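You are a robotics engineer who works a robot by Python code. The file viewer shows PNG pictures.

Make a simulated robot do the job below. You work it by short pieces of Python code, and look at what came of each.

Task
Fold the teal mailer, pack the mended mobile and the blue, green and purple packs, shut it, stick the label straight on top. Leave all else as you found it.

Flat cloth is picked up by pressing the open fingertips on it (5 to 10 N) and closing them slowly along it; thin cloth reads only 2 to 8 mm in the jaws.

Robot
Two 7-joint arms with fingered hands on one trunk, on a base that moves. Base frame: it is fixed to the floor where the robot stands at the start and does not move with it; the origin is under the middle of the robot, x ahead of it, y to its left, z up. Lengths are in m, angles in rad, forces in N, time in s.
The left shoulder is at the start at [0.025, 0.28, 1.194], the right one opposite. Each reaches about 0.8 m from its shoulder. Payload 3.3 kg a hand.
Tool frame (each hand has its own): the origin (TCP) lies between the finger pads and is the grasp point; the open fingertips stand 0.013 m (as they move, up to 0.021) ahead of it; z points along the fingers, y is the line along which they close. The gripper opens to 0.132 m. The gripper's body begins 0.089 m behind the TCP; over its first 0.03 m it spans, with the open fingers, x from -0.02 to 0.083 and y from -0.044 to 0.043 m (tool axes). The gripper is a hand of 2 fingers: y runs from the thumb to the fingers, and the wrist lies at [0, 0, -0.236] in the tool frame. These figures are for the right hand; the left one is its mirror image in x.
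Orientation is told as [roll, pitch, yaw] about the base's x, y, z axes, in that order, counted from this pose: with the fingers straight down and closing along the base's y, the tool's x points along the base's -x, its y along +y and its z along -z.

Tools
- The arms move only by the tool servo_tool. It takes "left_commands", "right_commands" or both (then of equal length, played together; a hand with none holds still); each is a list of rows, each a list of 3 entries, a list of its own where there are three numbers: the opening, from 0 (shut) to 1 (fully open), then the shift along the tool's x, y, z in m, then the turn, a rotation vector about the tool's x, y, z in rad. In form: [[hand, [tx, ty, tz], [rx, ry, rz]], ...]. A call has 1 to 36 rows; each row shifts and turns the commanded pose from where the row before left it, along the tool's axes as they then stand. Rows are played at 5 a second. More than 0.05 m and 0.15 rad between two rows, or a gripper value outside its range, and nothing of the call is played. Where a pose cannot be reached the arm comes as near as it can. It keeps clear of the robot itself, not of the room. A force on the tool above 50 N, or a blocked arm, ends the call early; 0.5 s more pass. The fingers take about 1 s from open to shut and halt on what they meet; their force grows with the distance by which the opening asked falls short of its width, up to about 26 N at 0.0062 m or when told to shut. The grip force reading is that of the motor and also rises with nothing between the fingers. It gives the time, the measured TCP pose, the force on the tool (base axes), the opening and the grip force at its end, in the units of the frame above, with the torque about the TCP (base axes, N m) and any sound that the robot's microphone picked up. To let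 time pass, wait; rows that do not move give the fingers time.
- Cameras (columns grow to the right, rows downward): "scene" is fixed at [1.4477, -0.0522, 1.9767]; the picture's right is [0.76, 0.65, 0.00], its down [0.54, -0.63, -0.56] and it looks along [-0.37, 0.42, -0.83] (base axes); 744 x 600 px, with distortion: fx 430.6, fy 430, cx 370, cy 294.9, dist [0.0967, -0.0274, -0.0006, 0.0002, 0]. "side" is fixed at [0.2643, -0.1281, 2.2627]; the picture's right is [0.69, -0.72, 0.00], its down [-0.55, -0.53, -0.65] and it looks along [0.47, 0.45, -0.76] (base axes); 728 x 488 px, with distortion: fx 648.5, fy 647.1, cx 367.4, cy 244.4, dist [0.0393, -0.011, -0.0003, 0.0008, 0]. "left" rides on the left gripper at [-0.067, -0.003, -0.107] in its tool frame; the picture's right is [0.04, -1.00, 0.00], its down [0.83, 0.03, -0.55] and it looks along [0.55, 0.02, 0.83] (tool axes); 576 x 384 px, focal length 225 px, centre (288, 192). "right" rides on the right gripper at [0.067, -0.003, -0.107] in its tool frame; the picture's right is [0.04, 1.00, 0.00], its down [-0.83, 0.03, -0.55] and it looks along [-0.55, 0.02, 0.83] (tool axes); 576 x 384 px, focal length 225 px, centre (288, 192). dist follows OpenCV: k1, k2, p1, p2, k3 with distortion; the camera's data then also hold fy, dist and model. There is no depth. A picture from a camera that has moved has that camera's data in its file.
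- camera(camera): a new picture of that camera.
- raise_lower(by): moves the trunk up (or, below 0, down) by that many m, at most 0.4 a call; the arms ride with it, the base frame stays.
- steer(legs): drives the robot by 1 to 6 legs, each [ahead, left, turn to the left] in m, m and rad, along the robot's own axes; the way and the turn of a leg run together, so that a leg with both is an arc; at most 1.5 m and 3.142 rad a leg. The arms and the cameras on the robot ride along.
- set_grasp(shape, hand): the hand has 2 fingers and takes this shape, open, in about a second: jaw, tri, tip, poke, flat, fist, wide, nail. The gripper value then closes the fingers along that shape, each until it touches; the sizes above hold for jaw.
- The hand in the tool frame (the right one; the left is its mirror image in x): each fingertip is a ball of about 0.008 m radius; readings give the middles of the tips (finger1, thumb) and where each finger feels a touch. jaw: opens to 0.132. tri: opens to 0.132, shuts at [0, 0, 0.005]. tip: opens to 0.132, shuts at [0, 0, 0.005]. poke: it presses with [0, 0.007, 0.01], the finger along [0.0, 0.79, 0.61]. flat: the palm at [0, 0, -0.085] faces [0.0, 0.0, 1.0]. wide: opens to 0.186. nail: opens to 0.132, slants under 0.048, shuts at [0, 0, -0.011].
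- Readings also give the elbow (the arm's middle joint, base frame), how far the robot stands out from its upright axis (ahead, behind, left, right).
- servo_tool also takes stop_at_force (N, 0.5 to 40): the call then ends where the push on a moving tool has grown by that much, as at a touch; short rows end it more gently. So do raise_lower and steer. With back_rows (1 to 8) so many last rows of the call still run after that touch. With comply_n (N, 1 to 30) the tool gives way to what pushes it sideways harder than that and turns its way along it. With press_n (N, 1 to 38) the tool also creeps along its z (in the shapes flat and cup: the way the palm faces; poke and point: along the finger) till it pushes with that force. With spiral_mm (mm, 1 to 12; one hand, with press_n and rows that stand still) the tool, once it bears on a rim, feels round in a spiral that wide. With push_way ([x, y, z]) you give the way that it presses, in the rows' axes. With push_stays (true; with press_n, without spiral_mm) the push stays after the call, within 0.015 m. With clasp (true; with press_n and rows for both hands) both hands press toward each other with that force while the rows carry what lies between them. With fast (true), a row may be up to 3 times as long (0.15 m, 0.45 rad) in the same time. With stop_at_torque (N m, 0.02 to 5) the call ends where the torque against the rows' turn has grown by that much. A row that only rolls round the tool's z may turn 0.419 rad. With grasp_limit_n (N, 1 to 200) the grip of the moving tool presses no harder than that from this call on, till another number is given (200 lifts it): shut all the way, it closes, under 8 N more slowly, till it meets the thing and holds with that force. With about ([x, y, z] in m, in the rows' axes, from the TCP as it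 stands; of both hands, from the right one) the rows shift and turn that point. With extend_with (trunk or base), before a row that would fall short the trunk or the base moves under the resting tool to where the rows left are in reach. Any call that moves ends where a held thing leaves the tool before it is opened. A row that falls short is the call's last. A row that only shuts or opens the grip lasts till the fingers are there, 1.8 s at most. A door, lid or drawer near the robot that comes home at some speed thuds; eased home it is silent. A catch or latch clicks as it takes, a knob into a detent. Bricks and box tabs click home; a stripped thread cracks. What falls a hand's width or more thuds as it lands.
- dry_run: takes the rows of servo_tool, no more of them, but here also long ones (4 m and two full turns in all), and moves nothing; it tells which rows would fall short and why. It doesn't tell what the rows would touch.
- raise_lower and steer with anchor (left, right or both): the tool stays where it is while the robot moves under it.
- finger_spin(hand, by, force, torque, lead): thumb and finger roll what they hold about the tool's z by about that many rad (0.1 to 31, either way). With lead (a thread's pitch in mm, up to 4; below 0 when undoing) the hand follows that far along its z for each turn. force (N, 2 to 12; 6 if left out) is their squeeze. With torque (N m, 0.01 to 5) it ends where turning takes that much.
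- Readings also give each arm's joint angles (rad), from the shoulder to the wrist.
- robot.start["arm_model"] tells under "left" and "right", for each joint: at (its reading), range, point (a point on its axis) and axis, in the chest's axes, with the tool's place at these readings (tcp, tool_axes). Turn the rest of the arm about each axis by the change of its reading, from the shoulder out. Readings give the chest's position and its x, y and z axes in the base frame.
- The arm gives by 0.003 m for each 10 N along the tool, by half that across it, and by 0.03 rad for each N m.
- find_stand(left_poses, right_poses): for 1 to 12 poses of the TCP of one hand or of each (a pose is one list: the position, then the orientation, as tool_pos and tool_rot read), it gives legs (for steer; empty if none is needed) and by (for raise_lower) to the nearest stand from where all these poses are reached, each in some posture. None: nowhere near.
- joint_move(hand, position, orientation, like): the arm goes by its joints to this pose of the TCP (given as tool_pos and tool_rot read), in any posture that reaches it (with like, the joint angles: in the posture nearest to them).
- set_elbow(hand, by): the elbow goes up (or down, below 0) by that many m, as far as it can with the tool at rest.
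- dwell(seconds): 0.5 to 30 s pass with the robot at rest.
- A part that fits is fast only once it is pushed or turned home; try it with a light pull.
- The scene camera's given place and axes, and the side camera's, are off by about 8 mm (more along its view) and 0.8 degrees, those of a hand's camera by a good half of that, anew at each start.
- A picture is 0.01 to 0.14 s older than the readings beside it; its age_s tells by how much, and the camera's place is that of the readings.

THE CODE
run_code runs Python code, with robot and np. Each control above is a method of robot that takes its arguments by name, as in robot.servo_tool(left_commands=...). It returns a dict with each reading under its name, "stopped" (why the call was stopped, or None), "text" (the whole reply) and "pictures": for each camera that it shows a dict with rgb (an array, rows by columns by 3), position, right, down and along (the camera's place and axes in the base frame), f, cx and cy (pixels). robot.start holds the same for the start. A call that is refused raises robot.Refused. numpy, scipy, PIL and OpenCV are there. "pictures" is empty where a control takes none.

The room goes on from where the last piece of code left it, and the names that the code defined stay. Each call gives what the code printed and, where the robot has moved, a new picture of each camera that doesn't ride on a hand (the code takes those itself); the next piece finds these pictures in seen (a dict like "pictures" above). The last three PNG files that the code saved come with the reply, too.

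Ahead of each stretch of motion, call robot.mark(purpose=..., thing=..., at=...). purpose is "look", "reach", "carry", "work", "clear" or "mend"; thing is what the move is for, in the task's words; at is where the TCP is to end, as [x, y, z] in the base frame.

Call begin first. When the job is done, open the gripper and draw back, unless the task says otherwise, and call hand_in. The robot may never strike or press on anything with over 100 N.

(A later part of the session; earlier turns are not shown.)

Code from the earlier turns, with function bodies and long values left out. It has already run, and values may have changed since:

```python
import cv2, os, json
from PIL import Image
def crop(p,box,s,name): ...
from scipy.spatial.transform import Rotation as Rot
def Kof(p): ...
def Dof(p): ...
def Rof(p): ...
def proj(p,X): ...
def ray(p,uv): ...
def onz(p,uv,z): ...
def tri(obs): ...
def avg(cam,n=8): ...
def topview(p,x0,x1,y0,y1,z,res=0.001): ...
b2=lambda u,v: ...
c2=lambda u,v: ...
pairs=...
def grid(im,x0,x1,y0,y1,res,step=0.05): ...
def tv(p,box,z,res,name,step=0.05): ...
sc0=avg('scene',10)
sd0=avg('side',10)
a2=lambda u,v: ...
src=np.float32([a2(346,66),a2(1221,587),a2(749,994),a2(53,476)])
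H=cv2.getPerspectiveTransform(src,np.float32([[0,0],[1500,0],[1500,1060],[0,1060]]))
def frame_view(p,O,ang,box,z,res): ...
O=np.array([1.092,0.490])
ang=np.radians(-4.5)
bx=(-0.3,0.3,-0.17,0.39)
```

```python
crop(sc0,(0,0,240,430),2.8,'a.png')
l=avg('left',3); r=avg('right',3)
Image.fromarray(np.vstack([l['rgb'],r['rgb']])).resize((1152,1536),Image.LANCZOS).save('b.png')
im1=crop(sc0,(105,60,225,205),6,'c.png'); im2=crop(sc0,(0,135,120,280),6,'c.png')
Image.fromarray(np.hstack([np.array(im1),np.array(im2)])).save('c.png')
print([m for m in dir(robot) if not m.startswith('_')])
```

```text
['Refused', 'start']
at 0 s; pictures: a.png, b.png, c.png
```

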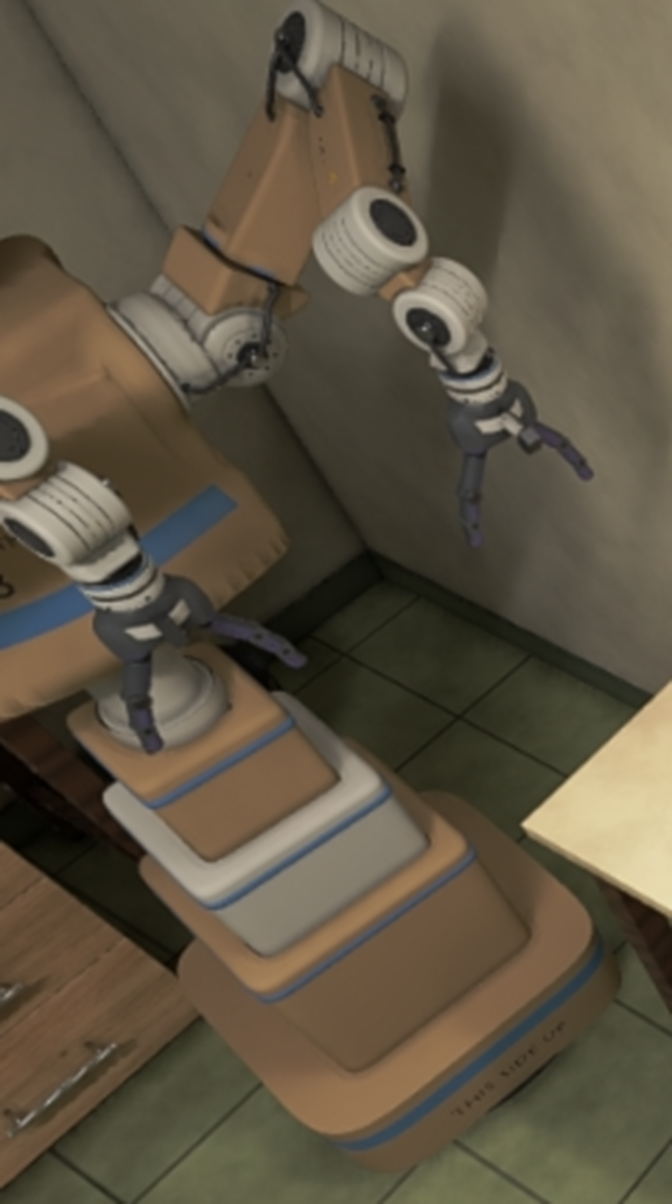

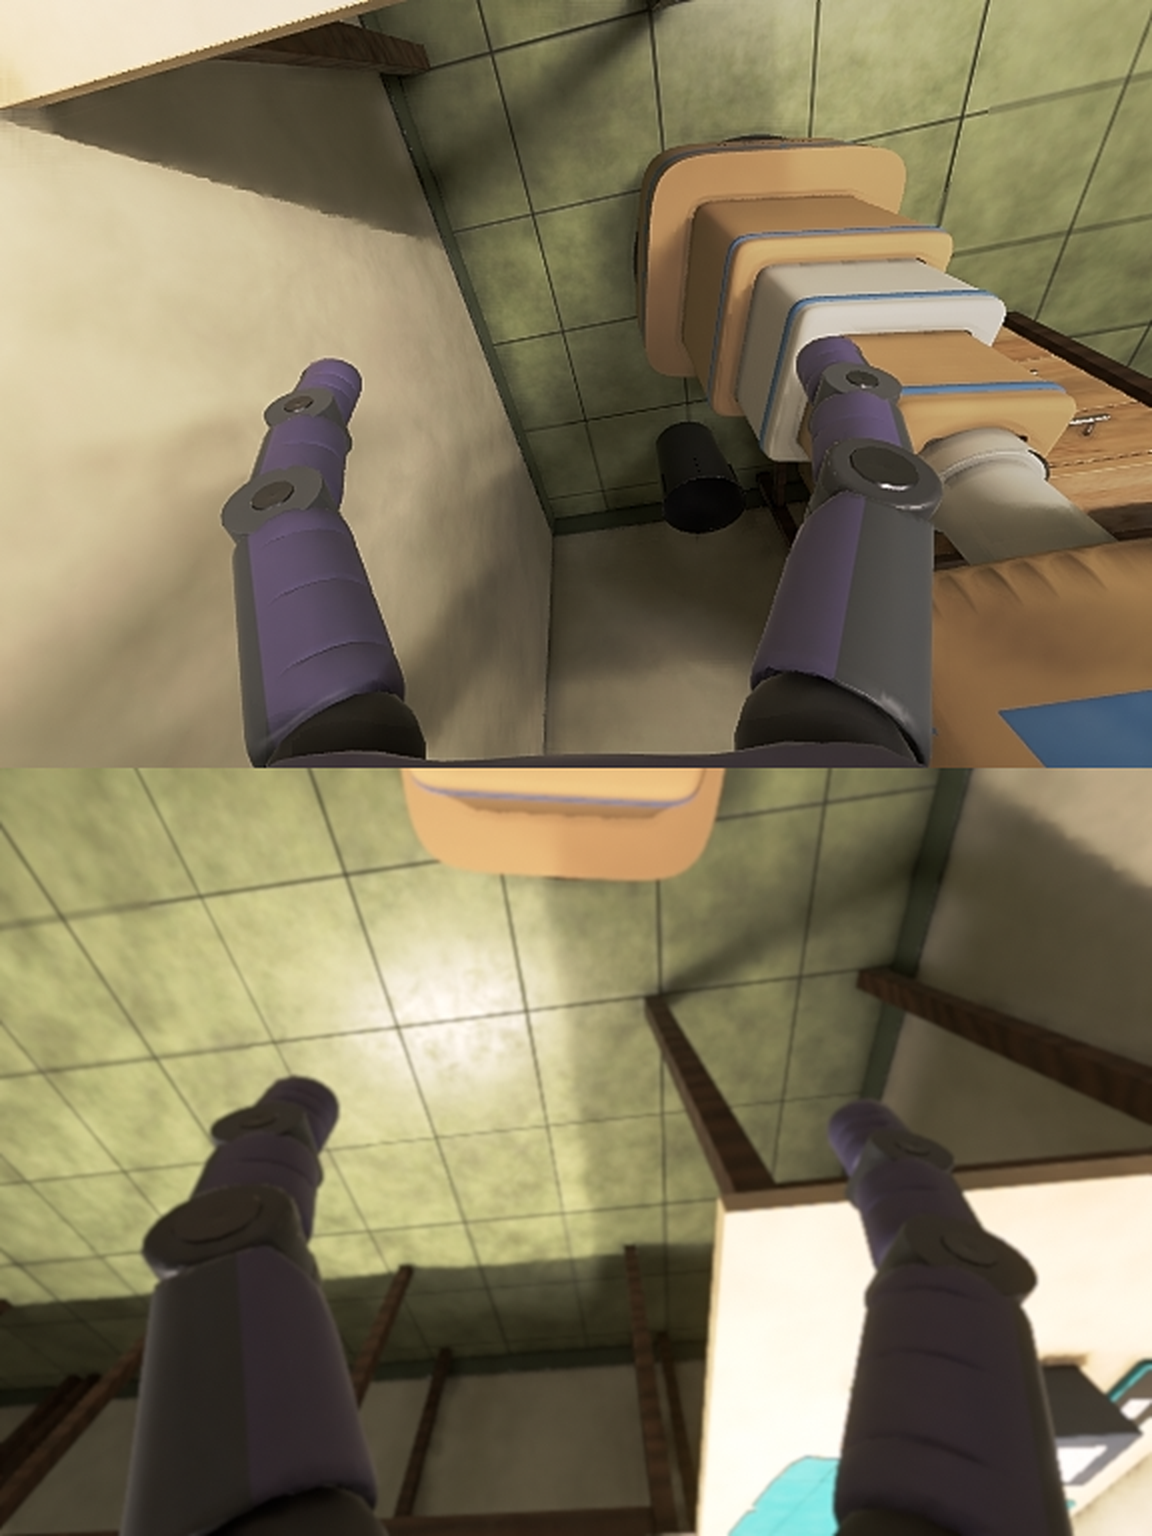

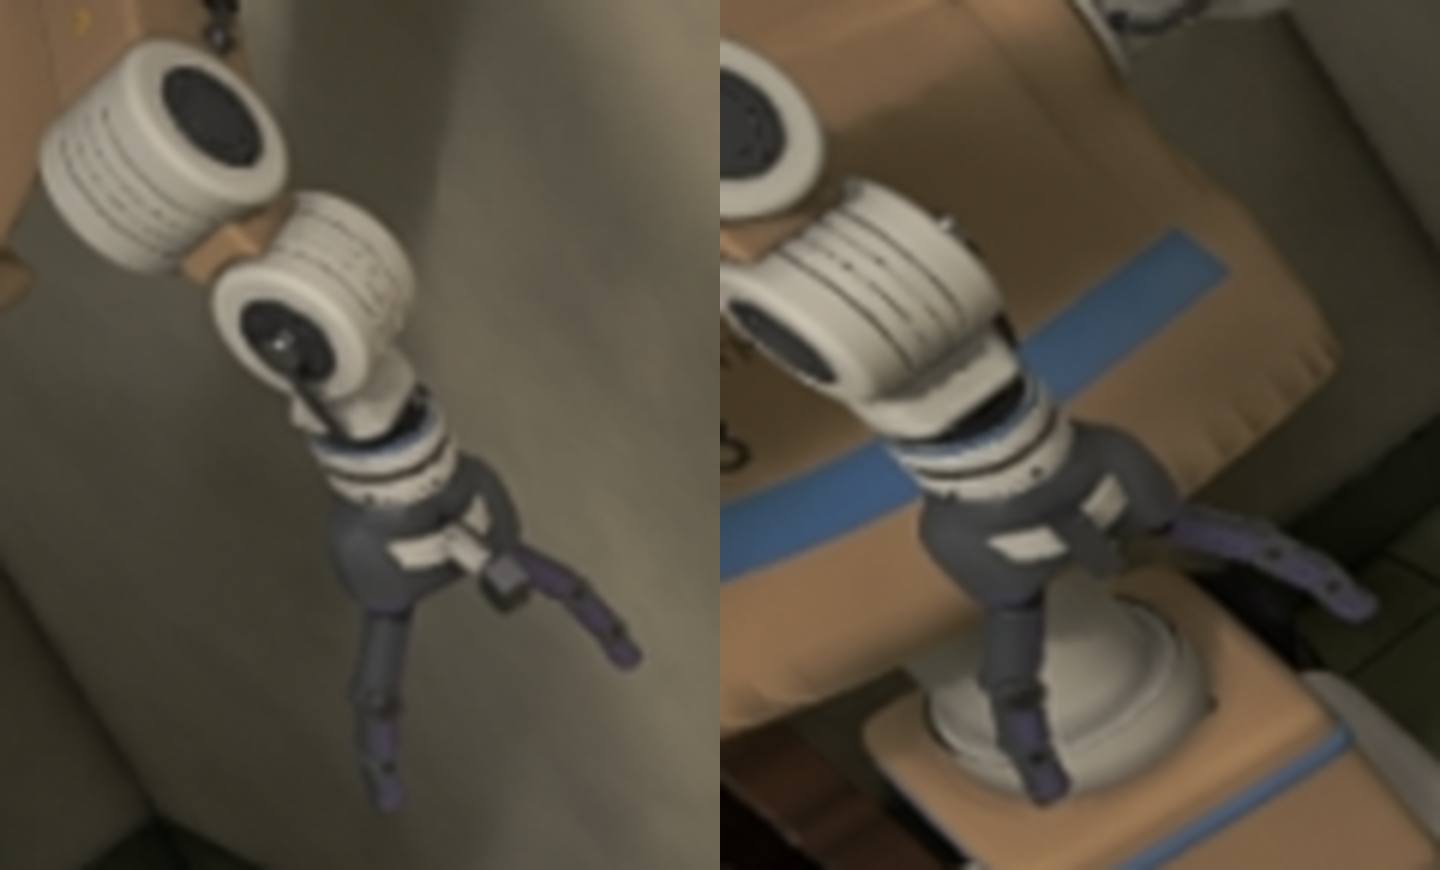

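```python
print('green leg foot',onz(sd0,[(492,444),(485,439),(498,441)],0))
print('wood leg foot',onz(sc0,[(262,390)],0), onz(r,[(328,115),(433,104)],0))
print('other legs (right cam)',onz(r,[(203,250),(315,240),(222,291),(331,284)],0))
print('table corner',onz(sc0,[(187,296),(299,186),(408,425),(314,599)],0.79))
A=lambda u,v:(u/2.8,v/2.8); B=lambda u,v:(u/2,v/2)
for k,(a,b) in {'stage3 FL':((292,718),(838,400)),'stage3 FR':((155,806),(1068,392)),'stage2 FL':((388,790),(800,303)),'stage2 FR':((215,906),(1000,296)),'stage1 FL':((472,852),(735,240)),'stage1 FR':((268,1000),(946,232)),'base FL':((600,950),(662,160))}.items():
    print(k,*tri([(sc0,A(*a)),(l,B(*b))]))
crop(sc0,(495,390,600,510),9,'a.png'); crop(sd0,(470,180,575,245),11,'b.png'); crop(sd0,(215,310,365,455),8,'c.png')
```

```text
green leg foot [[1.29   0.2311 0.    ]
 [1.2877 0.2608 0.    ]
 [1.3144 0.2223 0.    ]]
wood leg foot [[0.5389 0.2079 0.    ]] [[0.4989 0.2369 0.    ]
 [0.428  0.7271 0.    ]]
other legs (right cam) [[ 1.4813 -0.531   0.    ]
 [ 1.3481  0.2642  0.    ]
 [ 1.9783 -0.4549  0.    ]
 [ 1.8438  0.4486  0.    ]]
table corner [[ 0.4702  0.1612  0.79  ]
 [ 0.3627  0.7684  0.79  ]
 [ 1.2817  0.2986  0.79  ]
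 [ 1.3557 -0.1337  0.79  ]]
stage3 FL [0.0305 0.0902 0.7029] [0.0007 0.0007]
stage3 FR [ 0.0897 -0.0921  0.7642] [0.01 0.01]
stage2 FL [0.1163 0.1148 0.5965] [0.0035 0.0035]
stage2 FR [ 0.125  -0.1277  0.6089] [0.0069 0.0069]
stage1 FL [0.1484 0.1522 0.4255] [0.0002 0.0002]
stage1 FR [ 0.154  -0.1675  0.4347] [0.0038 0.0038]
base FL [0.225  0.2193 0.115 ] [0.0053 0.0053]
at 0 s; pictures: a.png, b.png, c.png
```

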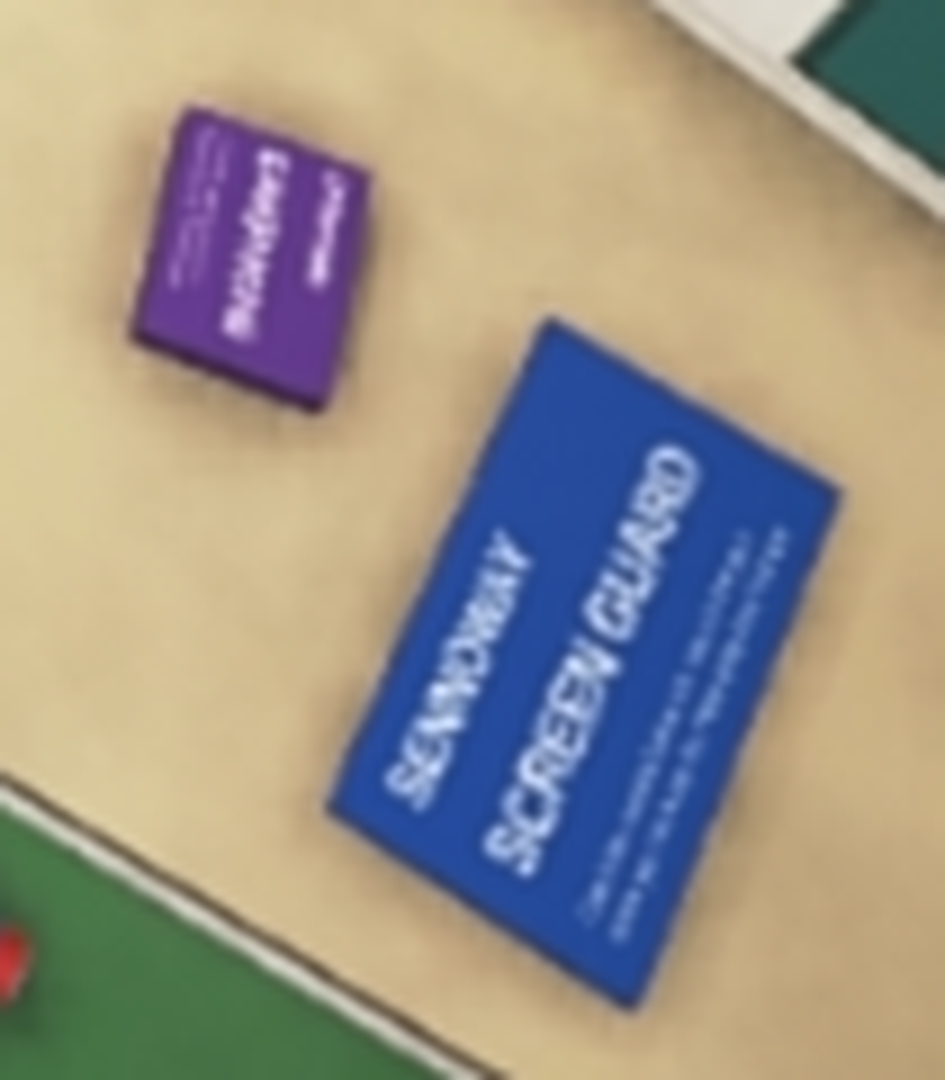

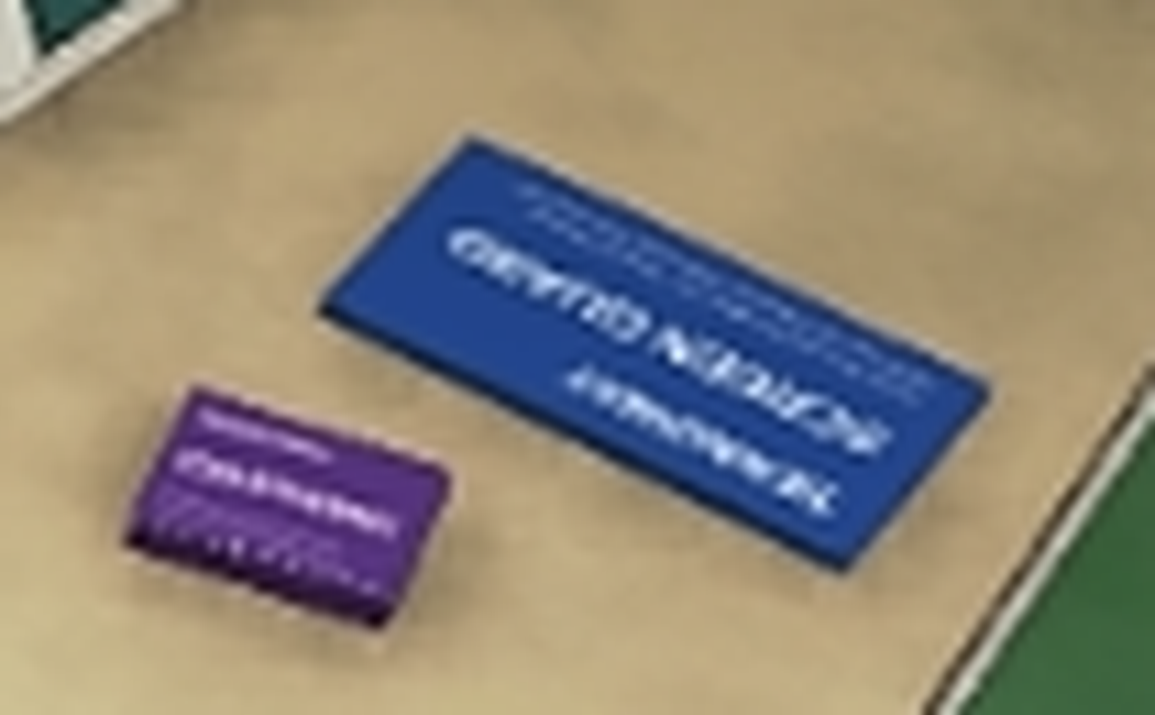

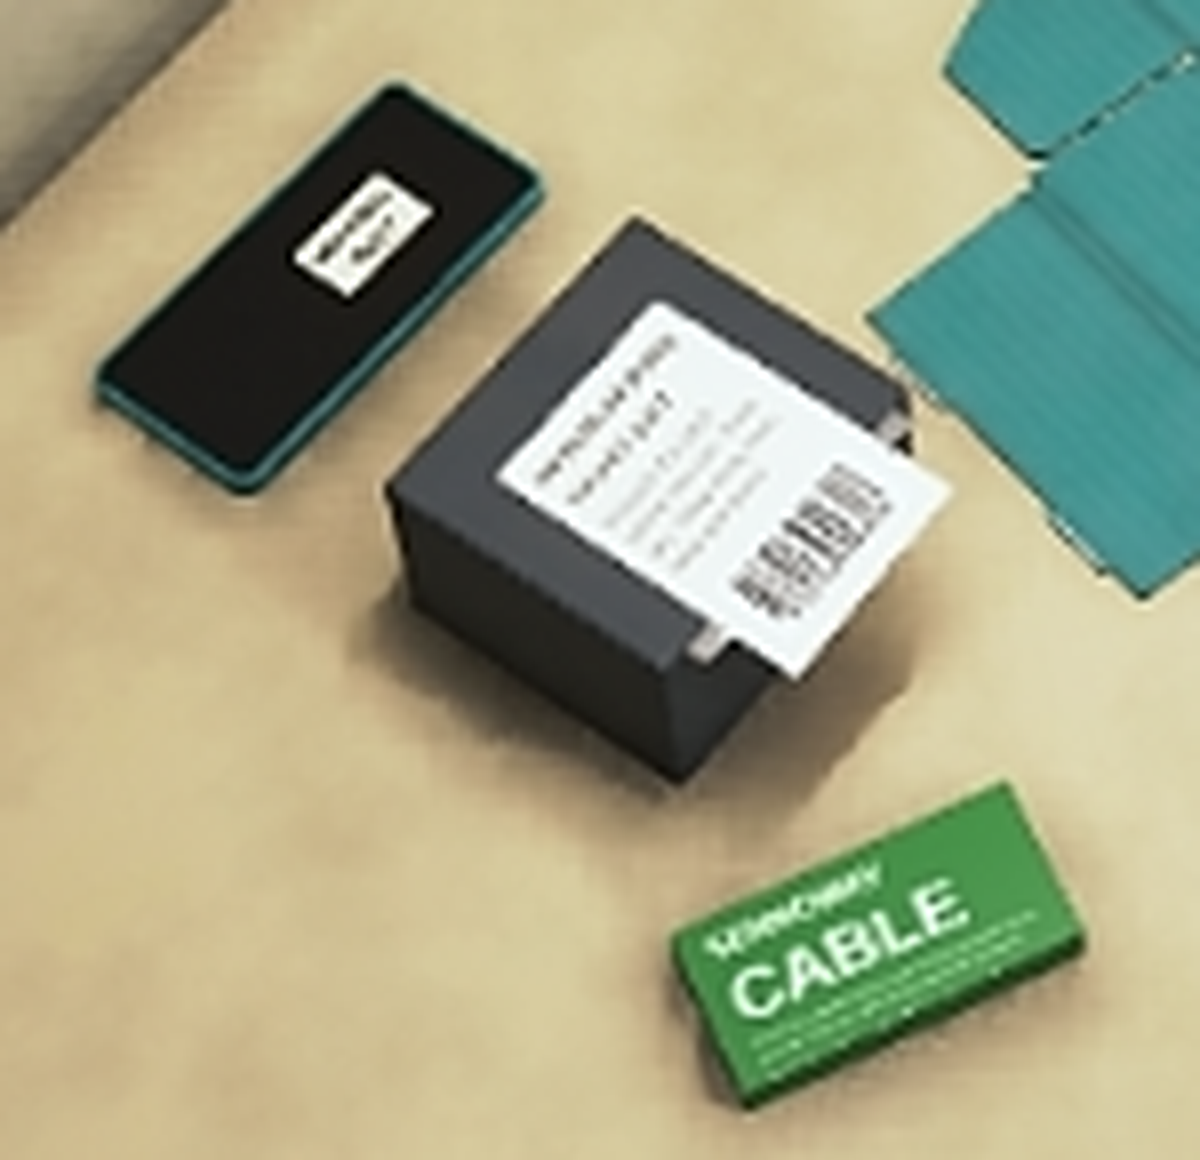

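```python
def un(x0,y0,s): return lambda u,v:((u+.5)/s-.5+x0,(v+.5)/s-.5+y0)
a=un(495,390,9); b=un(470,180,11); c=un(215,310,8)
OB={}
for k,(p,q) in {'pur1':((186,106),(195,383)) ,'pur2':((372,175),(195,383)),'pur3':((325,395),(452,468)),'pur4':((133,322),(388,590)),'pur5':((186,106),(130,508)),
 'blu1':((549,314),(320,297)),'blu2':((843,490),(470,133)),'blu3':((636,1005),(992,385)),'blu4':((326,803),(845,560))}.items():
    X,e=tri([(sc0,a(*p)),(sd0,b(*q))]); OB[k]=X; print(k,X,e)
for k,(p,q) in {'gr1':((76,311),(745,1085)),'gr2':((148,281),(670,935)),'gr3':((219,398),(1005,780)),'gr4':((146,430),(1087,928)),
 'ph1':((433,63),(92,380)),'ph2':((591,146),(393,75)),'ph3':((541,202),(548,181)),'ph4':((375,118),(243,487)),
 'lab3':((314,150),(495,473)),'lab4':((411,194),(657,299)),'lab1':((215,264),(796,678)),'lab2':((311,316),(953,487)),'pr1':((315,120),(386,488)),'pr2':((458,186),(637,214)),'pr3':((219,218),(667,668))}.items():
    X,e=tri([(sc0,b2(*p)),(sd0,c(*q))]); OB[k]=X; print(k,X,e)
AM=robot.start['arm_model']
def rv(a): 
    return Rot.from_rotvec(a).as_matrix()
def rodr(k,t):
    K=np.array([[0,-k[2],k[1]],[k[2],0,-k[0]],[-k[1],k[0],0]]); return np.eye(3)+np.sin(t)*K+(1-np.cos(t))*K@K
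MOD={h:dict(at=np.array(m['at']),rng=np.array(m['range']),pt=np.array(m['point']),ax=np.array(m['axis'])/np.linalg.norm(m['axis'],axis=1,keepdims=True),tcp=np.array(m['tcp']),R=Rot.from_matrix(np.array(m['tool_axes']).T).as_matrix()) for h,m in AM.items()}
def fk(h,q):
    m=MOD[h]; R=np.eye(3); t=np.zeros(3); P=[]; Ax=[]
    for i in range(7):
        P.append(R@m['pt'][i]+t); Ax.append(R@m['ax'][i])
        Ri=rodr(m['ax'][i],q[i]-m['at'][i]); t=R@(m['pt'][i]-Ri@m['pt'][i])+t; R=R@Ri
    return R@m['tcp']+t,R@m['R'],np.array(P),np.array(Ax)
R0=np.diag([-1.,1,-1])
def rpy2R(r): return Rot.from_euler('xyz',r).as_matrix()@R0
def R2rpy(R): return Rot.from_matrix(R@R0.T).as_euler('xyz')
st=robot.start
Rc=np.array(st['chest axes']).T; pc=np.array(st['chest position'])
for h in('left','right'):
    p,R,P,_=fk(h,st[h+'_joint angles']); print(h,Rc@p+pc,R2rpy(Rc@R),Rc@P[3]+pc)
    print(fk(h,np.zeros(7)))
```

```text
pur1 [1.4657 0.5255 0.8552] [0.0074 0.0074]
pur2 [1.5189 0.5626 0.7977] [0.0017 0.0017]
pur3 [1.5404 0.4914 0.7998] [0.0026 0.0026]
pur4 [1.4879 0.474  0.8026] [0.0006 0.0006]
pur5 [1.4662 0.5448 0.7995] [0.0007 0.0007]
blu1 [1.5788 0.5625 0.7888] [0.0026 0.0026]
blu2 [1.665  0.572  0.7871] [0.0029 0.0029]
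blu3 [1.682  0.4055 0.7879] [0.0026 0.0026]
blu4 [1.5961 0.3964 0.7886] [0.0015 0.0015]
gr1 [0.6235 0.4083 0.8101] [0.001 0.001]
gr2 [0.6398 0.4587 0.8084] [0.0012 0.0012]
gr3 [0.7447 0.4235 0.8049] [0.0013 0.0013]
gr4 [0.728  0.3729 0.8058] [0.0002 0.0002]
ph1 [0.642  0.7417 0.7977] [0.0008 0.0008]
ph2 [0.7844 0.7581 0.7999] [0.0018 0.0018]
ph3 [0.7929 0.6909 0.801 ] [0.0009 0.0009]
ph4 [0.6495 0.6724 0.8017] [0.0003 0.0003]
lab3 [0.6863 0.5814 0.8726] [0.001 0.001]
lab4 [0.7621 0.5943 0.8716] [0.001 0.001]
lab1 [0.7042 0.4691 0.8685] [0.0004 0.0004]
lab2 [0.7808 0.4808 0.8678] [0.0003 0.0003]
pr1 [0.6625 0.6056 0.8649] [0.0008 0.0008]
pr2 [0.7794 0.6225 0.869 ] [0.0003 0.0003]
pr3 [0.6795 0.4976 0.8704] [0. 0.]
left [0.2937 0.3997 1.0434] [ 0.0008 -0.0031 -0.0002] [0.0983 0.4811 1.3947]
(array([ 0.0188,  0.2791, -0.7948]), array([[-0.0001,  1.    ,  0.0031],
       [ 1.    ,  0.0001,  0.0021],
       [ 0.0021,  0.0031, -1.    ]]), array([[ 0.0165,  0.2116,  0.0013],
       [ 0.0164,  0.2776,  0.0015],
       [ 0.0167,  0.2778, -0.0859],
       [ 0.0456,  0.2782, -0.2896],
       [ 0.0179,  0.2786, -0.4877],
       [ 0.0181,  0.2787, -0.5585],
       [ 0.0183,  0.2788, -0.6135]]), array([[ 0.0001, -1.    , -0.0022],
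       [ 1.    ,  0.0001,  0.003 ],
       [-0.0031, -0.0021,  1.    ],
       [ 0.0001, -1.    , -0.0021],
       [ 1.    ,  0.0001,  0.0031],
       [ 0.0001, -1.    , -0.0021],
       [-0.0031, -0.0021,  1.    ]]))
right [0.2792 0.0325 1.0149] [ 0.0002 -0.0014  0.0008] [ 0.2681 -0.1751  1.3213]
(array([ 0.0189, -0.281 , -0.7962]), array([[-0.0002,  1.    ,  0.0031],
       [ 1.    ,  0.0002,  0.0021],
       [ 0.0021,  0.0031, -1.    ]]), array([[ 0.0165, -0.2167,  0.0004],
       [ 0.0165, -0.2828,  0.0002],
       [ 0.0168, -0.2826, -0.0871],
       [ 0.0456, -0.2822, -0.2909],
       [ 0.018 , -0.2818, -0.489 ],
       [ 0.0182, -0.2817, -0.5599],
       [ 0.0183, -0.2815, -0.6149]]), array([[ 0.0001, -1.    , -0.0022],
       [-1.    , -0.0002, -0.0028],
       [ 0.0029,  0.0022, -1.    ],
       [ 0.0002, -1.    , -0.0022],
       [-1.    , -0.0002, -0.003 ],
       [ 0.0002, -1.    , -0.0021],
       [ 0.0031,  0.0021, -1.    ]]))
at 0 s; pictures: none, as the robot has not moved
```

```python
print('cabinet',onz(sc0,[(70,363),(0,423)],0),onz(sc0,[(0,300),(64,349)],0.3))
def ik(h,p,R,q0,it=60):
    m=MOD[h]; q=np.array(q0,float); lo=m['rng'][:,0]+0.03; hi=m['rng'][:,1]-0.03
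    for _ in range(it):
        pp,RR,P,Ax=fk(h,q); e=np.r_[p-pp,0.25*Rot.from_matrix(R@RR.T).as_rotvec()]
        if np.linalg.norm(e)<2e-4: break
        J=np.vstack([np.cross(Ax,pp-P).T,0.25*Ax.T]); free=np.ones(7,bool)
        for k in range(3):
            Jf=J*free; dq=Jf.T@np.linalg.solve(Jf@Jf.T+4e-4*np.eye(6),e)
            bad=((q+dq<lo)&(q<=lo+1e-6))|((q+dq>hi)&(q>=hi-1e-6))
            if not (bad&free).any(): break
            free&=~bad
        dq*=min(1,0.4/np.abs(dq).max()); q=np.clip(q+dq,lo,hi)
    return q,np.linalg.norm(e)
TA=np.radians(9.4); CO=np.array([1.28,0.298])
def room(x,y): return CO+np.array([np.cos(TA)*x-np.sin(TA)*y,np.sin(TA)*x+np.cos(TA)*y])
def toroom(p): d=np.array(p)[:2]-CO; return np.array([np.cos(TA)*d[0]+np.sin(TA)*d[1],-np.sin(TA)*d[0]+np.cos(TA)*d[1]])
print(toroom([1.315,0.245]),toroom([1.092,0.49]))
for nm,kw in {'phone':dict(left_poses=[[0.717,0.716,0.80,0,0,0.11]]),'blue':dict(right_poses=[[1.63,0.484,0.80,0,0,1.67]]),
  'both':dict(left_poses=[[0.717,0.716,0.80,0,0,0.11],[1.09,0.45,0.8,0,0,0.1]],right_poses=[[1.63,0.484,0.80,0,0,1.67],[1.09,0.45,0.8,0,0,0.1]])}.items():
    try: print(nm,robot.find_stand(**kw)['text'])
    except robot.Refused as e: print(nm,e)
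```

```text
cabinet [[-0.2668 -0.2901  0.    ]
 [-0.216  -0.6234  0.    ]] [[-0.5209 -0.2887  0.3   ]
 [-0.0855 -0.2372  0.3   ]]
[ 0.0259 -0.058 ] [-0.1541  0.2201]
phone legs: [[0.15, 0.3, 0.0], [0.0, 0.0, -0.524]]
by: -0.1
blue legs: [[1.05, 0.075, 0.0], [0.0, 0.0, 1.571]]
by: -0.2
both legs: None
by: None
at 0 s; pictures: scene, side
```

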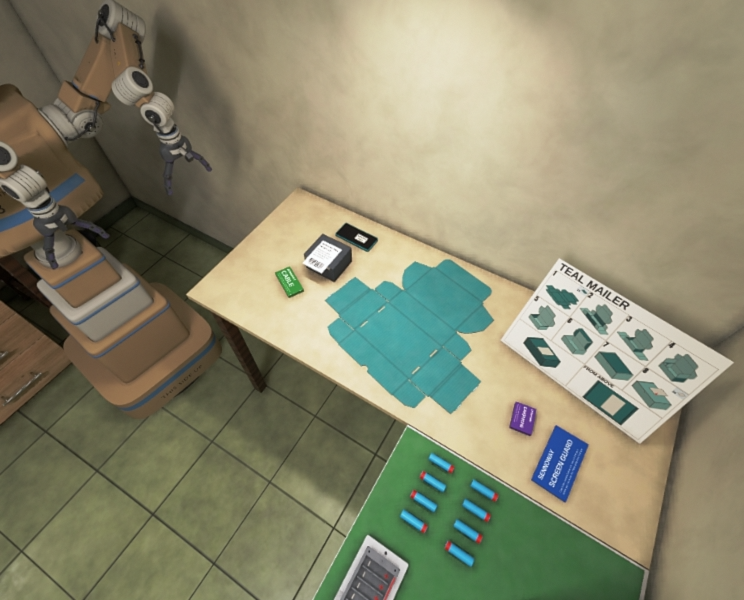

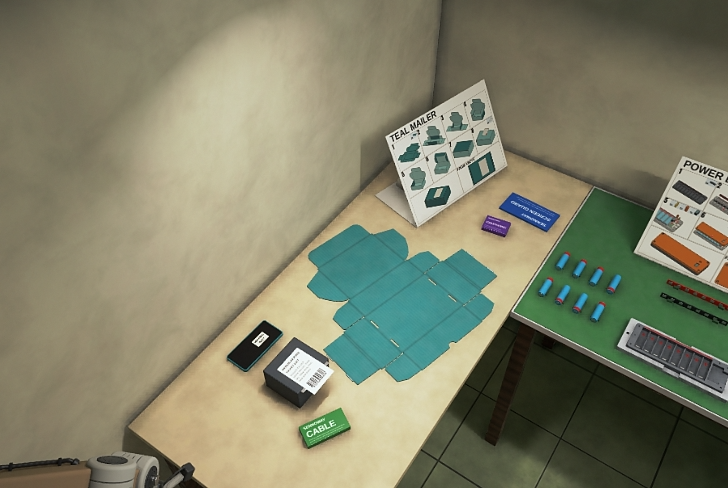

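```python
def Rzy(z,y):
    z=np.array(z,float); z/=np.linalg.norm(z); y=np.array(y,float); y=y-z*(y@z); y/=np.linalg.norm(y); return np.c_[np.cross(y,z),y,z]
rng=np.random.default_rng(0)
def sols(h,p,R,n=14):
    m=MOD[h]; out=[]
    for i in range(n):
        q0=m['at'] if i==0 else rng.uniform(m['rng'][:,0],m['rng'][:,1])
        q,e=ik(h,p,R,q0,50)
        if e<1e-3:
            mg=np.minimum(q-m['rng'][:,0],m['rng'][:,1]-q); out.append((mg.min(),q,fk(h,q)[2][3]))
    return sorted(out,key=lambda t:-t[0])
s=np.sin; co=np.cos; d2r=np.radians
def tiltdir(az,t): return np.array([s(d2r(t))*co(d2r(az)),s(d2r(t))*s(d2r(az)),-co(d2r(t))])
tests={'down c':((0,0,0.80),(0,0,-1),(0,1,0)),'down side':((0,-0.11,0.83),(0,0,-1),(0,1,0)),
 'front nail':((-0.147,-0.04,0.795),tiltdir(0,35),(1,0,0)),'front up':((-0.05,-0.04,0.85),tiltdir(0,45),(1,0,0)),
 'side nail':((0,-0.27,0.795),tiltdir(90,35),(0,1,0)),'side up':((0,-0.09,0.9),tiltdir(90,45),(0,1,0)),
 'ears':((0,-0.15,0.83),tiltdir(90,55),(1,0,0)),'wing':((0.2,-0.16,0.795),tiltdir(90,35),(0,1,0)),'wing2':((0.2,-0.16,0.795),tiltdir(50,35),(1,1,0)),'lid up':((0.04,-0.09,0.92),tiltdir(90,70),(1,0,0))}
for dz in(0,-0.1):
  for D in(0.32,0.40):
    print('dz',dz,'D',D)
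    for k,(p,z,y) in tests.items():
        S_=sols('right',np.array(p)+[D,0,0]-np.array([0.01,0,1.194+dz]),Rzy(z,y),10)
        print('  ',k,len(S_),(round(S_[0][0],2),S_[0][1].round(2),S_[0][2].round(2)) if S_ else '')
```

```text
dz 0 D 0.32
code8:16: RuntimeWarning: divide by zero encountered in scalar divide
  dq*=min(1,0.4/np.abs(dq).max()); q=np.clip(q+dq,lo,hi)
   down c 2 (np.float64(0.15), array([ 1.57, -0.25, -1.98,  1.41, -1.16,  0.06,  1.68]), array([ 0.29, -0.18, -0.01]))
   down side 1 (np.float64(0.21), array([ 1.61,  0.15, -1.89,  1.85, -1.26, -0.04,  1.68]), array([ 0.31, -0.3 ,  0.  ]))
   front nail 1 (np.float64(0.03), array([-0.86, -0.37, -1.11,  2.09,  1.24, -0.29, -0.87]), array([-0.17, -0.15, -0.18]))
   front up 0 
   side nail 6 (np.float64(0.67), array([ 1.19,  1.15, -1.69,  1.83, -0.8 ,  0.23,  0.63]), array([ 0.15, -0.54, -0.06]))
   side up 4 (np.float64(0.42), array([ 1.02,  0.82, -1.15,  2.1 , -1.04,  0.01,  1.11]), array([ 0.21, -0.48, -0.1 ]))
   ears 4 (np.float64(0.66), array([ 0.92,  1.02, -1.44,  1.85, -0.61,  0.31,  2.27]), array([ 0.16, -0.52, -0.1 ]))
   wing 6 (np.float64(0.57), array([ 1.37,  0.25, -1.99,  0.61, -0.76,  0.78,  0.66]), array([ 0.3 , -0.33, -0.07]))
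   wing2 5 (np.float64(0.84), array([ 1.28,  0.6 , -1.72,  1.41, -0.61, -0.11,  1.51]), array([ 0.26, -0.42, -0.08]))
   lid up 3 (np.float64(0.61), array([ 0.9 ,  0.91, -1.24,  1.81, -0.59,  0.46,  2.39]), array([ 0.18, -0.5 , -0.12]))
dz 0 D 0.4
   down c 4 (np.float64(0.05), array([ 1.56, -0.35, -2.11,  0.94, -1.12,  0.3 ,  1.36]), array([ 0.28, -0.16, -0.02]))
   down side 1 (np.float64(0.26), array([ 1.64,  0.09, -1.96,  1.44, -1.2 ,  0.11,  1.37]), array([ 0.31, -0.28,  0.01]))
   front nail 3 (np.float64(0.04), array([ 0.37,  0.13, -1.39,  2.08, -0.58, -1.96,  1.93]), array([ 0.13, -0.29, -0.27]))
   front up 3 (np.float64(0.12), array([ 0.84,  0.17, -1.7 ,  2.05,  0.11, -1.88,  1.59]), array([ 0.23, -0.3 , -0.2 ]))
   side nail 4 (np.float64(0.63), array([ 1.31,  0.92, -1.76,  1.45, -0.84,  0.42,  0.57]), array([ 0.21, -0.5 , -0.06]))
   side up 2 (np.float64(0.67), array([ 1.37,  0.72, -1.58,  1.74, -0.79,  0.25,  1.04]), array([ 0.25, -0.45, -0.05]))
   ears 1 (np.float64(0.74), array([ 1.05,  0.82, -1.45,  1.48, -0.73,  0.49,  2.21]), array([ 0.21, -0.48, -0.11]))
   wing 0 
   wing2 5 (np.float64(0.71), array([ 1.32,  0.31, -1.78,  0.79, -0.62,  0.23,  1.39]), array([ 0.29, -0.35, -0.08]))
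   lid up 3 (np.float64(0.71), array([ 1.04,  0.7 , -1.24,  1.37, -0.76,  0.64,  2.27]), array([ 0.23, -0.45, -0.11]))
dz -0.1 D 0.32
   down c 2 (np.float64(0.19), array([ 1.83, -0.21, -1.85,  1.56, -1.24,  0.26,  1.78]), array([ 0.29, -0.2 ,  0.07]))
   down side 3 (np.float64(0.1), array([ 1.84,  0.19, -1.73,  1.96, -1.37,  0.21,  1.77]), array([ 0.3 , -0.31,  0.07]))
   front nail 0 
   front up 0 
   side nail 3 (np.float64(0.43), array([ 1.41,  1.25, -1.55,  2.03, -1.04,  0.33,  0.82]), array([ 0.13, -0.55, -0.02]))
   side up 4 (np.float64(0.29), array([ 1.48,  0.87, -1.34,  2.22, -0.96,  0.21,  1.44]), array([ 0.22, -0.49, -0.01]))
   ears 3 (np.float64(0.43), array([ 0.95,  1.1 , -1.11,  2.08, -0.86,  0.32,  2.51]), array([ 0.15, -0.53, -0.08]))
   wing 5 (np.float64(0.5), array([ 1.58,  0.39, -1.86,  0.91, -0.96,  0.68,  0.71]), array([ 0.3 , -0.37, -0.  ]))
   wing2 6 (np.float64(0.7), array([ 1.62,  0.65, -1.87,  1.61, -0.7 , -0.03,  1.77]), array([ 0.27, -0.44,  0.  ]))
   lid up 2 (np.float64(0.34), array([ 1.03,  0.97, -1.06,  1.99, -0.71,  0.44,  2.66]), array([ 0.18, -0.51, -0.08]))
dz -0.1 D 0.4
   down c 1 (np.float64(0.11), array([ 1.8 , -0.29, -1.96,  1.09, -1.26,  0.4 ,  1.41]), array([ 0.28, -0.17,  0.05]))
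   down side 1 (np.float64(0.11), array([ 1.85,  0.12, -1.84,  1.53, -1.35,  0.28,  1.4 ]), array([ 0.3 , -0.29,  0.07]))
   front nail 0 
   front up 0 
   side nail 5 (np.float64(0.4), array([ 1.51,  1.01, -1.65,  1.63, -1.07,  0.45,  0.7 ]), array([ 0.19, -0.51, -0.01]))
   side up 4 (np.float64(0.51), array([ 1.56,  0.74, -1.45,  1.83, -0.96,  0.36,  1.23]), array([ 0.25, -0.46,  0.  ]))
   ears 1 (np.float64(0.59), array([ 1.2 ,  0.92, -1.32,  1.71, -0.87,  0.47,  2.41]), array([ 0.2 , -0.5 , -0.06]))
   wing 0 
   wing2 4 (np.float64(0.65), array([ 1.52,  0.42, -1.71,  1.04, -0.81,  0.17,  1.49]), array([ 0.29, -0.38, -0.02]))
   lid up 2 (np.float64(0.52), array([ 1.16,  0.76, -1.08,  1.56, -0.88,  0.59,  2.48]), array([ 0.23, -0.47, -0.08]))
at 0 s; pictures: none, as the robot has not moved
```

```python
def ik2(h,p,R,q0,it=80,k=0.25):
    m=MOD[h]; q=np.array(q0,float); lo=m['rng'][:,0]+0.02; hi=m['rng'][:,1]-0.02
    for n in range(it):
        pp,RR,P,Ax=fk(h,q); e=np.r_[p-pp,0.25*Rot.from_matrix(R@RR.T).as_rotvec()]
        J=np.vstack([np.cross(Ax,pp-P).T,0.25*Ax.T])
        Jp=J.T@np.linalg.inv(J@J.T+2e-4*np.eye(6)); dq=Jp@e
        if n<it-12:
            g=np.exp(-(q-lo)/0.2)-np.exp(-(hi-q)/0.2)
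            nv=np.linalg.svd(J)[2][-1]; dq+=nv*np.clip(k*(nv@g),-0.08,0.08)
        dq*=min(1,0.4/(np.abs(dq).max()+1e-9)); q=np.clip(q+dq,lo,hi)
    return q,np.linalg.norm(e)
QN=np.array([1.3,0.6,-1.6,1.5,-0.8,0.3,1.3])
def margin(h,q): m=MOD[h]; return np.minimum(q-m['rng'][:,0],m['rng'][:,1]-q).min()
tests={'down c':((0,0,0.80),(0,0,-1),(0,1,0)),'hold15':((0,-0.02,0.80),tiltdir(90,15),(0,1,0)),'down side':((0,-0.11,0.83),(0,0,-1),(0,1,0)),
 'fnail0':((-0.147,-0.08,0.795),tiltdir(0,20),(1,0,0)),'fnail45':((-0.147,-0.06,0.795),tiltdir(50,35),(1,1,0)),
 'snail':((0,-0.27,0.795),tiltdir(90,35),(0,1,0)),'sup':((0,-0.09,0.9),tiltdir(90,45),(0,1,0)),
 'ears':((0,-0.15,0.83),tiltdir(90,55),(1,0,0)),'wing':((0.17,-0.15,0.795),tiltdir(70,35),(0.3,1,0)),'lid up':((0.04,-0.09,0.92),tiltdir(90,70),(1,0,0))}
for dz in(0.12,0.06,0):
  for D in(0.32,0.38,0.44):
    out=[]
    for k,(p,z,y) in tests.items():
        q,e=ik2('right',np.array(p)+[D,0,0]-np.array([0.01,0,1.194+dz]),Rzy(z,y),QN)
        out.append('%s %s'%(k,'%.2f'%margin('right',q) if e<1.5e-3 else 'X%.0f'%(e*1000)))
    print(dz,D,' | '.join(out))
print(fk('right',QN)[:2]); print(fk('left',QN)[:2])
```

```text
0.12 0.32 down c 0.12 | hold15 0.49 | down side 0.41 | fnail0 0.38 | fnail45 0.53 | snail 0.84 | sup 0.70 | ears 0.92 | wing 0.76 | lid up 0.90
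0.12 0.38 down c X61 | hold15 0.39 | down side 0.41 | fnail0 0.46 | fnail45 0.59 | snail 0.78 | sup 0.86 | ears 0.85 | wing X16 | lid up 0.84
0.12 0.44 down c X199 | hold15 0.14 | down side 0.28 | fnail0 0.55 | fnail45 0.70 | snail 0.58 | sup 0.84 | ears 0.59 | wing X63 | lid up 0.51
0.06 0.32 down c 0.13 | hold15 0.50 | down side 0.41 | fnail0 0.17 | fnail45 0.29 | snail 0.79 | sup 0.53 | ears 0.86 | wing 0.85 | lid up 0.79
0.06 0.38 down c 0.05 | hold15 0.45 | down side 0.41 | fnail0 0.21 | fnail45 0.35 | snail 0.75 | sup 0.79 | ears 0.80 | wing 0.53 | lid up 0.80
0.06 0.44 down c X73 | hold15 0.30 | down side 0.36 | fnail0 X107 | fnail45 0.48 | snail 0.70 | sup 0.79 | ears 0.78 | wing X37 | lid up 0.81
0 0.32 down c 0.14 | hold15 0.50 | down side 0.43 | fnail0 X348 | fnail45 0.06 | snail 0.68 | sup 0.40 | ears 0.66 | wing 0.78 | lid up 0.64
0 0.38 down c 0.09 | hold15 0.47 | down side 0.41 | fnail0 X299 | fnail45 0.16 | snail 0.67 | sup 0.67 | ears 0.75 | wing 0.76 | lid up 0.70
0 0.44 down c X55 | hold15 0.36 | down side 0.38 | fnail0 X192 | fnail45 0.30 | snail 0.65 | sup 0.74 | ears 0.72 | wing X12 | lid up 0.73
(array([ 0.4117, -0.0855, -0.3414]), array([[-0.9218,  0.3871, -0.0221],
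       [ 0.2662,  0.6731,  0.6899],
       [ 0.282 ,  0.6301, -0.7235]]))
(array([ 0.4116,  0.082 , -0.3412]), array([[ 0.9217,  0.3872, -0.0219],
       [ 0.2676, -0.6759, -0.6867],
       [-0.2806,  0.6271, -0.7266]]))
at 0 s; pictures: none, as the robot has not moved
```

```python
def se2log(p0,p1):
    th=p1[2]-p0[2]; c_,s_=np.cos(p0[2]),np.sin(p0[2]); d=np.array([[c_,s_],[-s_,c_]])@(np.array(p1[:2])-p0[:2])
    if abs(th)<1e-4: return [float(d[0]),float(d[1]),float(th)]
    V=np.array([[np.sin(th),-(1-np.cos(th))],[1-np.cos(th),np.sin(th)]])/th
    a_=np.linalg.solve(V,d); return [float(a_[0]),float(a_[1]),float(th)]
def se2exp(p0,l,t=1):
    a_=np.array(l[:2])*t; th=l[2]*t
    V=np.eye(2) if abs(th)<1e-6 else np.array([[np.sin(th),-(1-np.cos(th))],[1-np.cos(th),np.sin(th)]])/th
    c_,s_=np.cos(p0[2]),np.sin(p0[2]); return np.r_[np.array(p0[:2])+np.array([[c_,-s_],[s_,c_]])@V@a_,p0[2]+th]
def baseclear(pose,pt):
    c_,s_=np.cos(pose[2]),np.sin(pose[2]); d=np.abs(np.array([[c_,s_],[-s_,c_]])@(np.array(pt)-pose[:2]))-0.17
    return np.linalg.norm(np.maximum(d,0))-0.11-0.025
W=[np.array([-0.001,0,0]),np.array([0.47,-0.15,0]),np.array([0.965,-0.08,d2r(85.5)]),np.array([0.985,0.065,d2r(85.5)])]
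legs=[se2log(W[i],W[i+1]) for i in range(3)]; print(np.array(legs))
for i in range(3):
    P=[se2exp(W[i],legs[i],t) for t in np.linspace(0,1,30)]
    print(i,min(baseclear(p,(0.52,0.22)) for p in P),min(baseclear(p,(1.315,0.25)) for p in P),max(toroom(p)[1] for p in P),min(p[1] for p in P))
LAST={}
def show(r,hs=('left','right')):
    global LAST
    if 'left_tool_pos' in r or 'right_tool_pos' in r: LAST.update({k:v for k,v in r.items() if k not in('pictures',)})
    print(r['text'])
robot.mark(purpose='reach',thing='teal mailer',at=[0.97,0.2,1.01])
r=robot.steer(legs=legs[:2]); show(r)
```

```text
[[ 0.471  -0.15    0.    ]
 [ 0.4518 -0.3128  1.4923]
 [ 0.1461 -0.0086  0.    ]]
0 0.01922276458978748 0.5781093885232474 -0.08477794652735873 -0.15
1 0.06499999999999997 0.10620362889051113 -0.3096902989842082 -0.21547153999101282
2 0.16716625295632878 0.014989137753193722 -0.18169015479314526 -0.08
t: 7.5
left_tool_pos: [0.5645, 0.2384, 1.0407]
left_tool_rot: [0.001, 0.001, 1.512]
left_force: [0.0, 0.2, 0.3]
left_torque: [0.0, 0.01, 0.0]
left_finger_gap: 0.1321
left_grasp_force: 0.1
left_shape: jaw
left_fingertips: [[0.0001, 0.0741, 0.0049], [0.0003, -0.0751, 0.0047]]
left_joint angles: [-0.192, 2.347, 0.33, 2.173, -1.1, 0.611, -2.166]
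left_elbow: [0.4741, 0.0457, 1.3946]
right_tool_pos: [0.9301, 0.2025, 1.0131]
right_tool_rot: [-0.002, 0.001, 1.511]
right_force: [-0.2, -0.1, 0.2]
right_torque: [0.0, -0.01, -0.03]
right_finger_gap: 0.1319
right_grasp_force: 0.1
right_shape: jaw
right_fingertips: [[0.0003, 0.0741, 0.0054], [0.0004, -0.0742, 0.0048]]
right_joint angles: [2.079, -0.272, -1.553, 1.545, -1.463, 0.464, 1.845]
right_elbow: [1.1394, 0.176, 1.3214]
trunk travel left (down, up): [-0.475, 0.286]
robot x, y, heading: [0.9528, -0.0803, 1.511]
stands out: [0.386, 0.298, 0.56, 0.342]
chest position: [0.9462, -0.0713, 1.1931]
chest axes: [[0.0598, 0.9978, -0.0284], [-0.9982, 0.0598, -0.0022], [-0.0005, 0.0285, 0.9996]]
cut short: leg 2
at 7 s; pictures: scene, side
```

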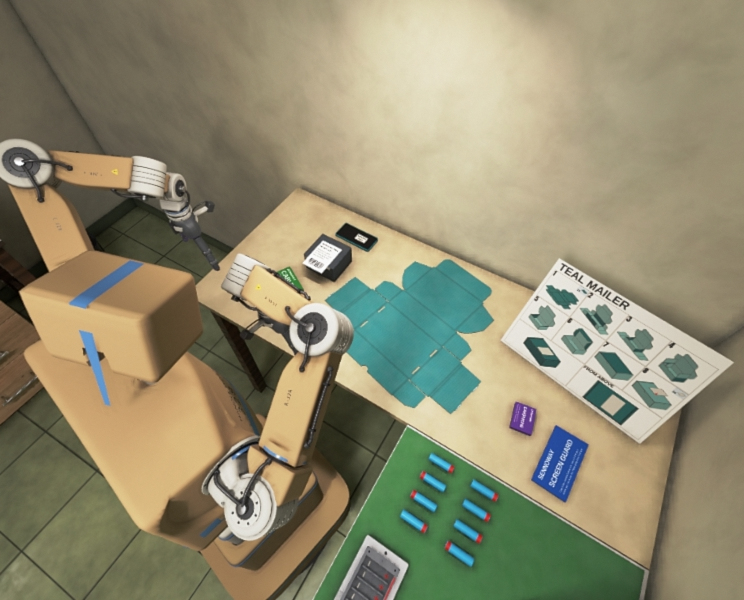

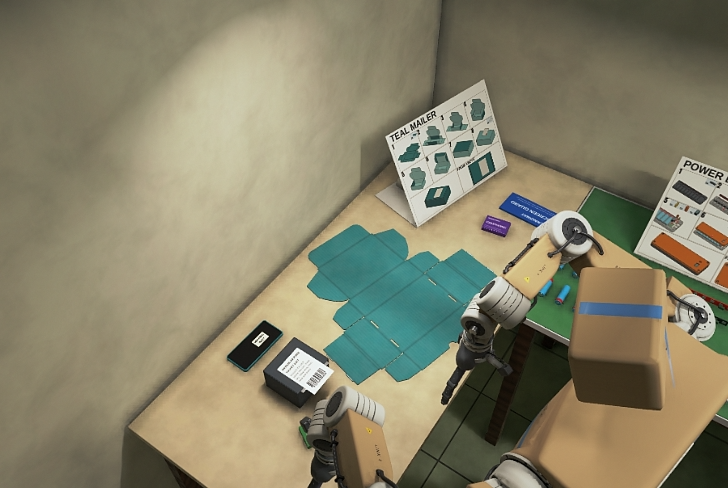

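```python
print(r['stopped'], [k for k in r.keys()])
def hands(name='h.png',n=2,s=2):
    global cl,cr
    cl=avg('left',n); cr=avg('right',n)
    Image.fromarray(cl['rgb']).resize((576*s,384*s),Image.LANCZOS).save('hl.png')
    Image.fromarray(cr['rgb']).resize((576*s,384*s),Image.LANCZOS).save('hr.png')
hands()
```

```text
None ['stopped', 'text', 't', 'left_tool_pos', 'left_tool_rot', 'left_force', 'left_torque', 'left_finger_gap', 'left_grasp_force', 'left_shape', 'left_fingertips', 'left_joint angles', 'left_elbow', 'right_tool_pos', 'right_tool_rot', 'right_force', 'right_torque', 'right_finger_gap', 'right_grasp_force', 'right_shape', 'right_fingertips', 'right_joint angles', 'right_elbow', 'trunk travel left (down, up)', 'robot x, y, heading', 'stands out', 'chest position', 'chest axes', 'cut short', 'pictures']
at 7 s; pictures: hl.png, hr.png
```

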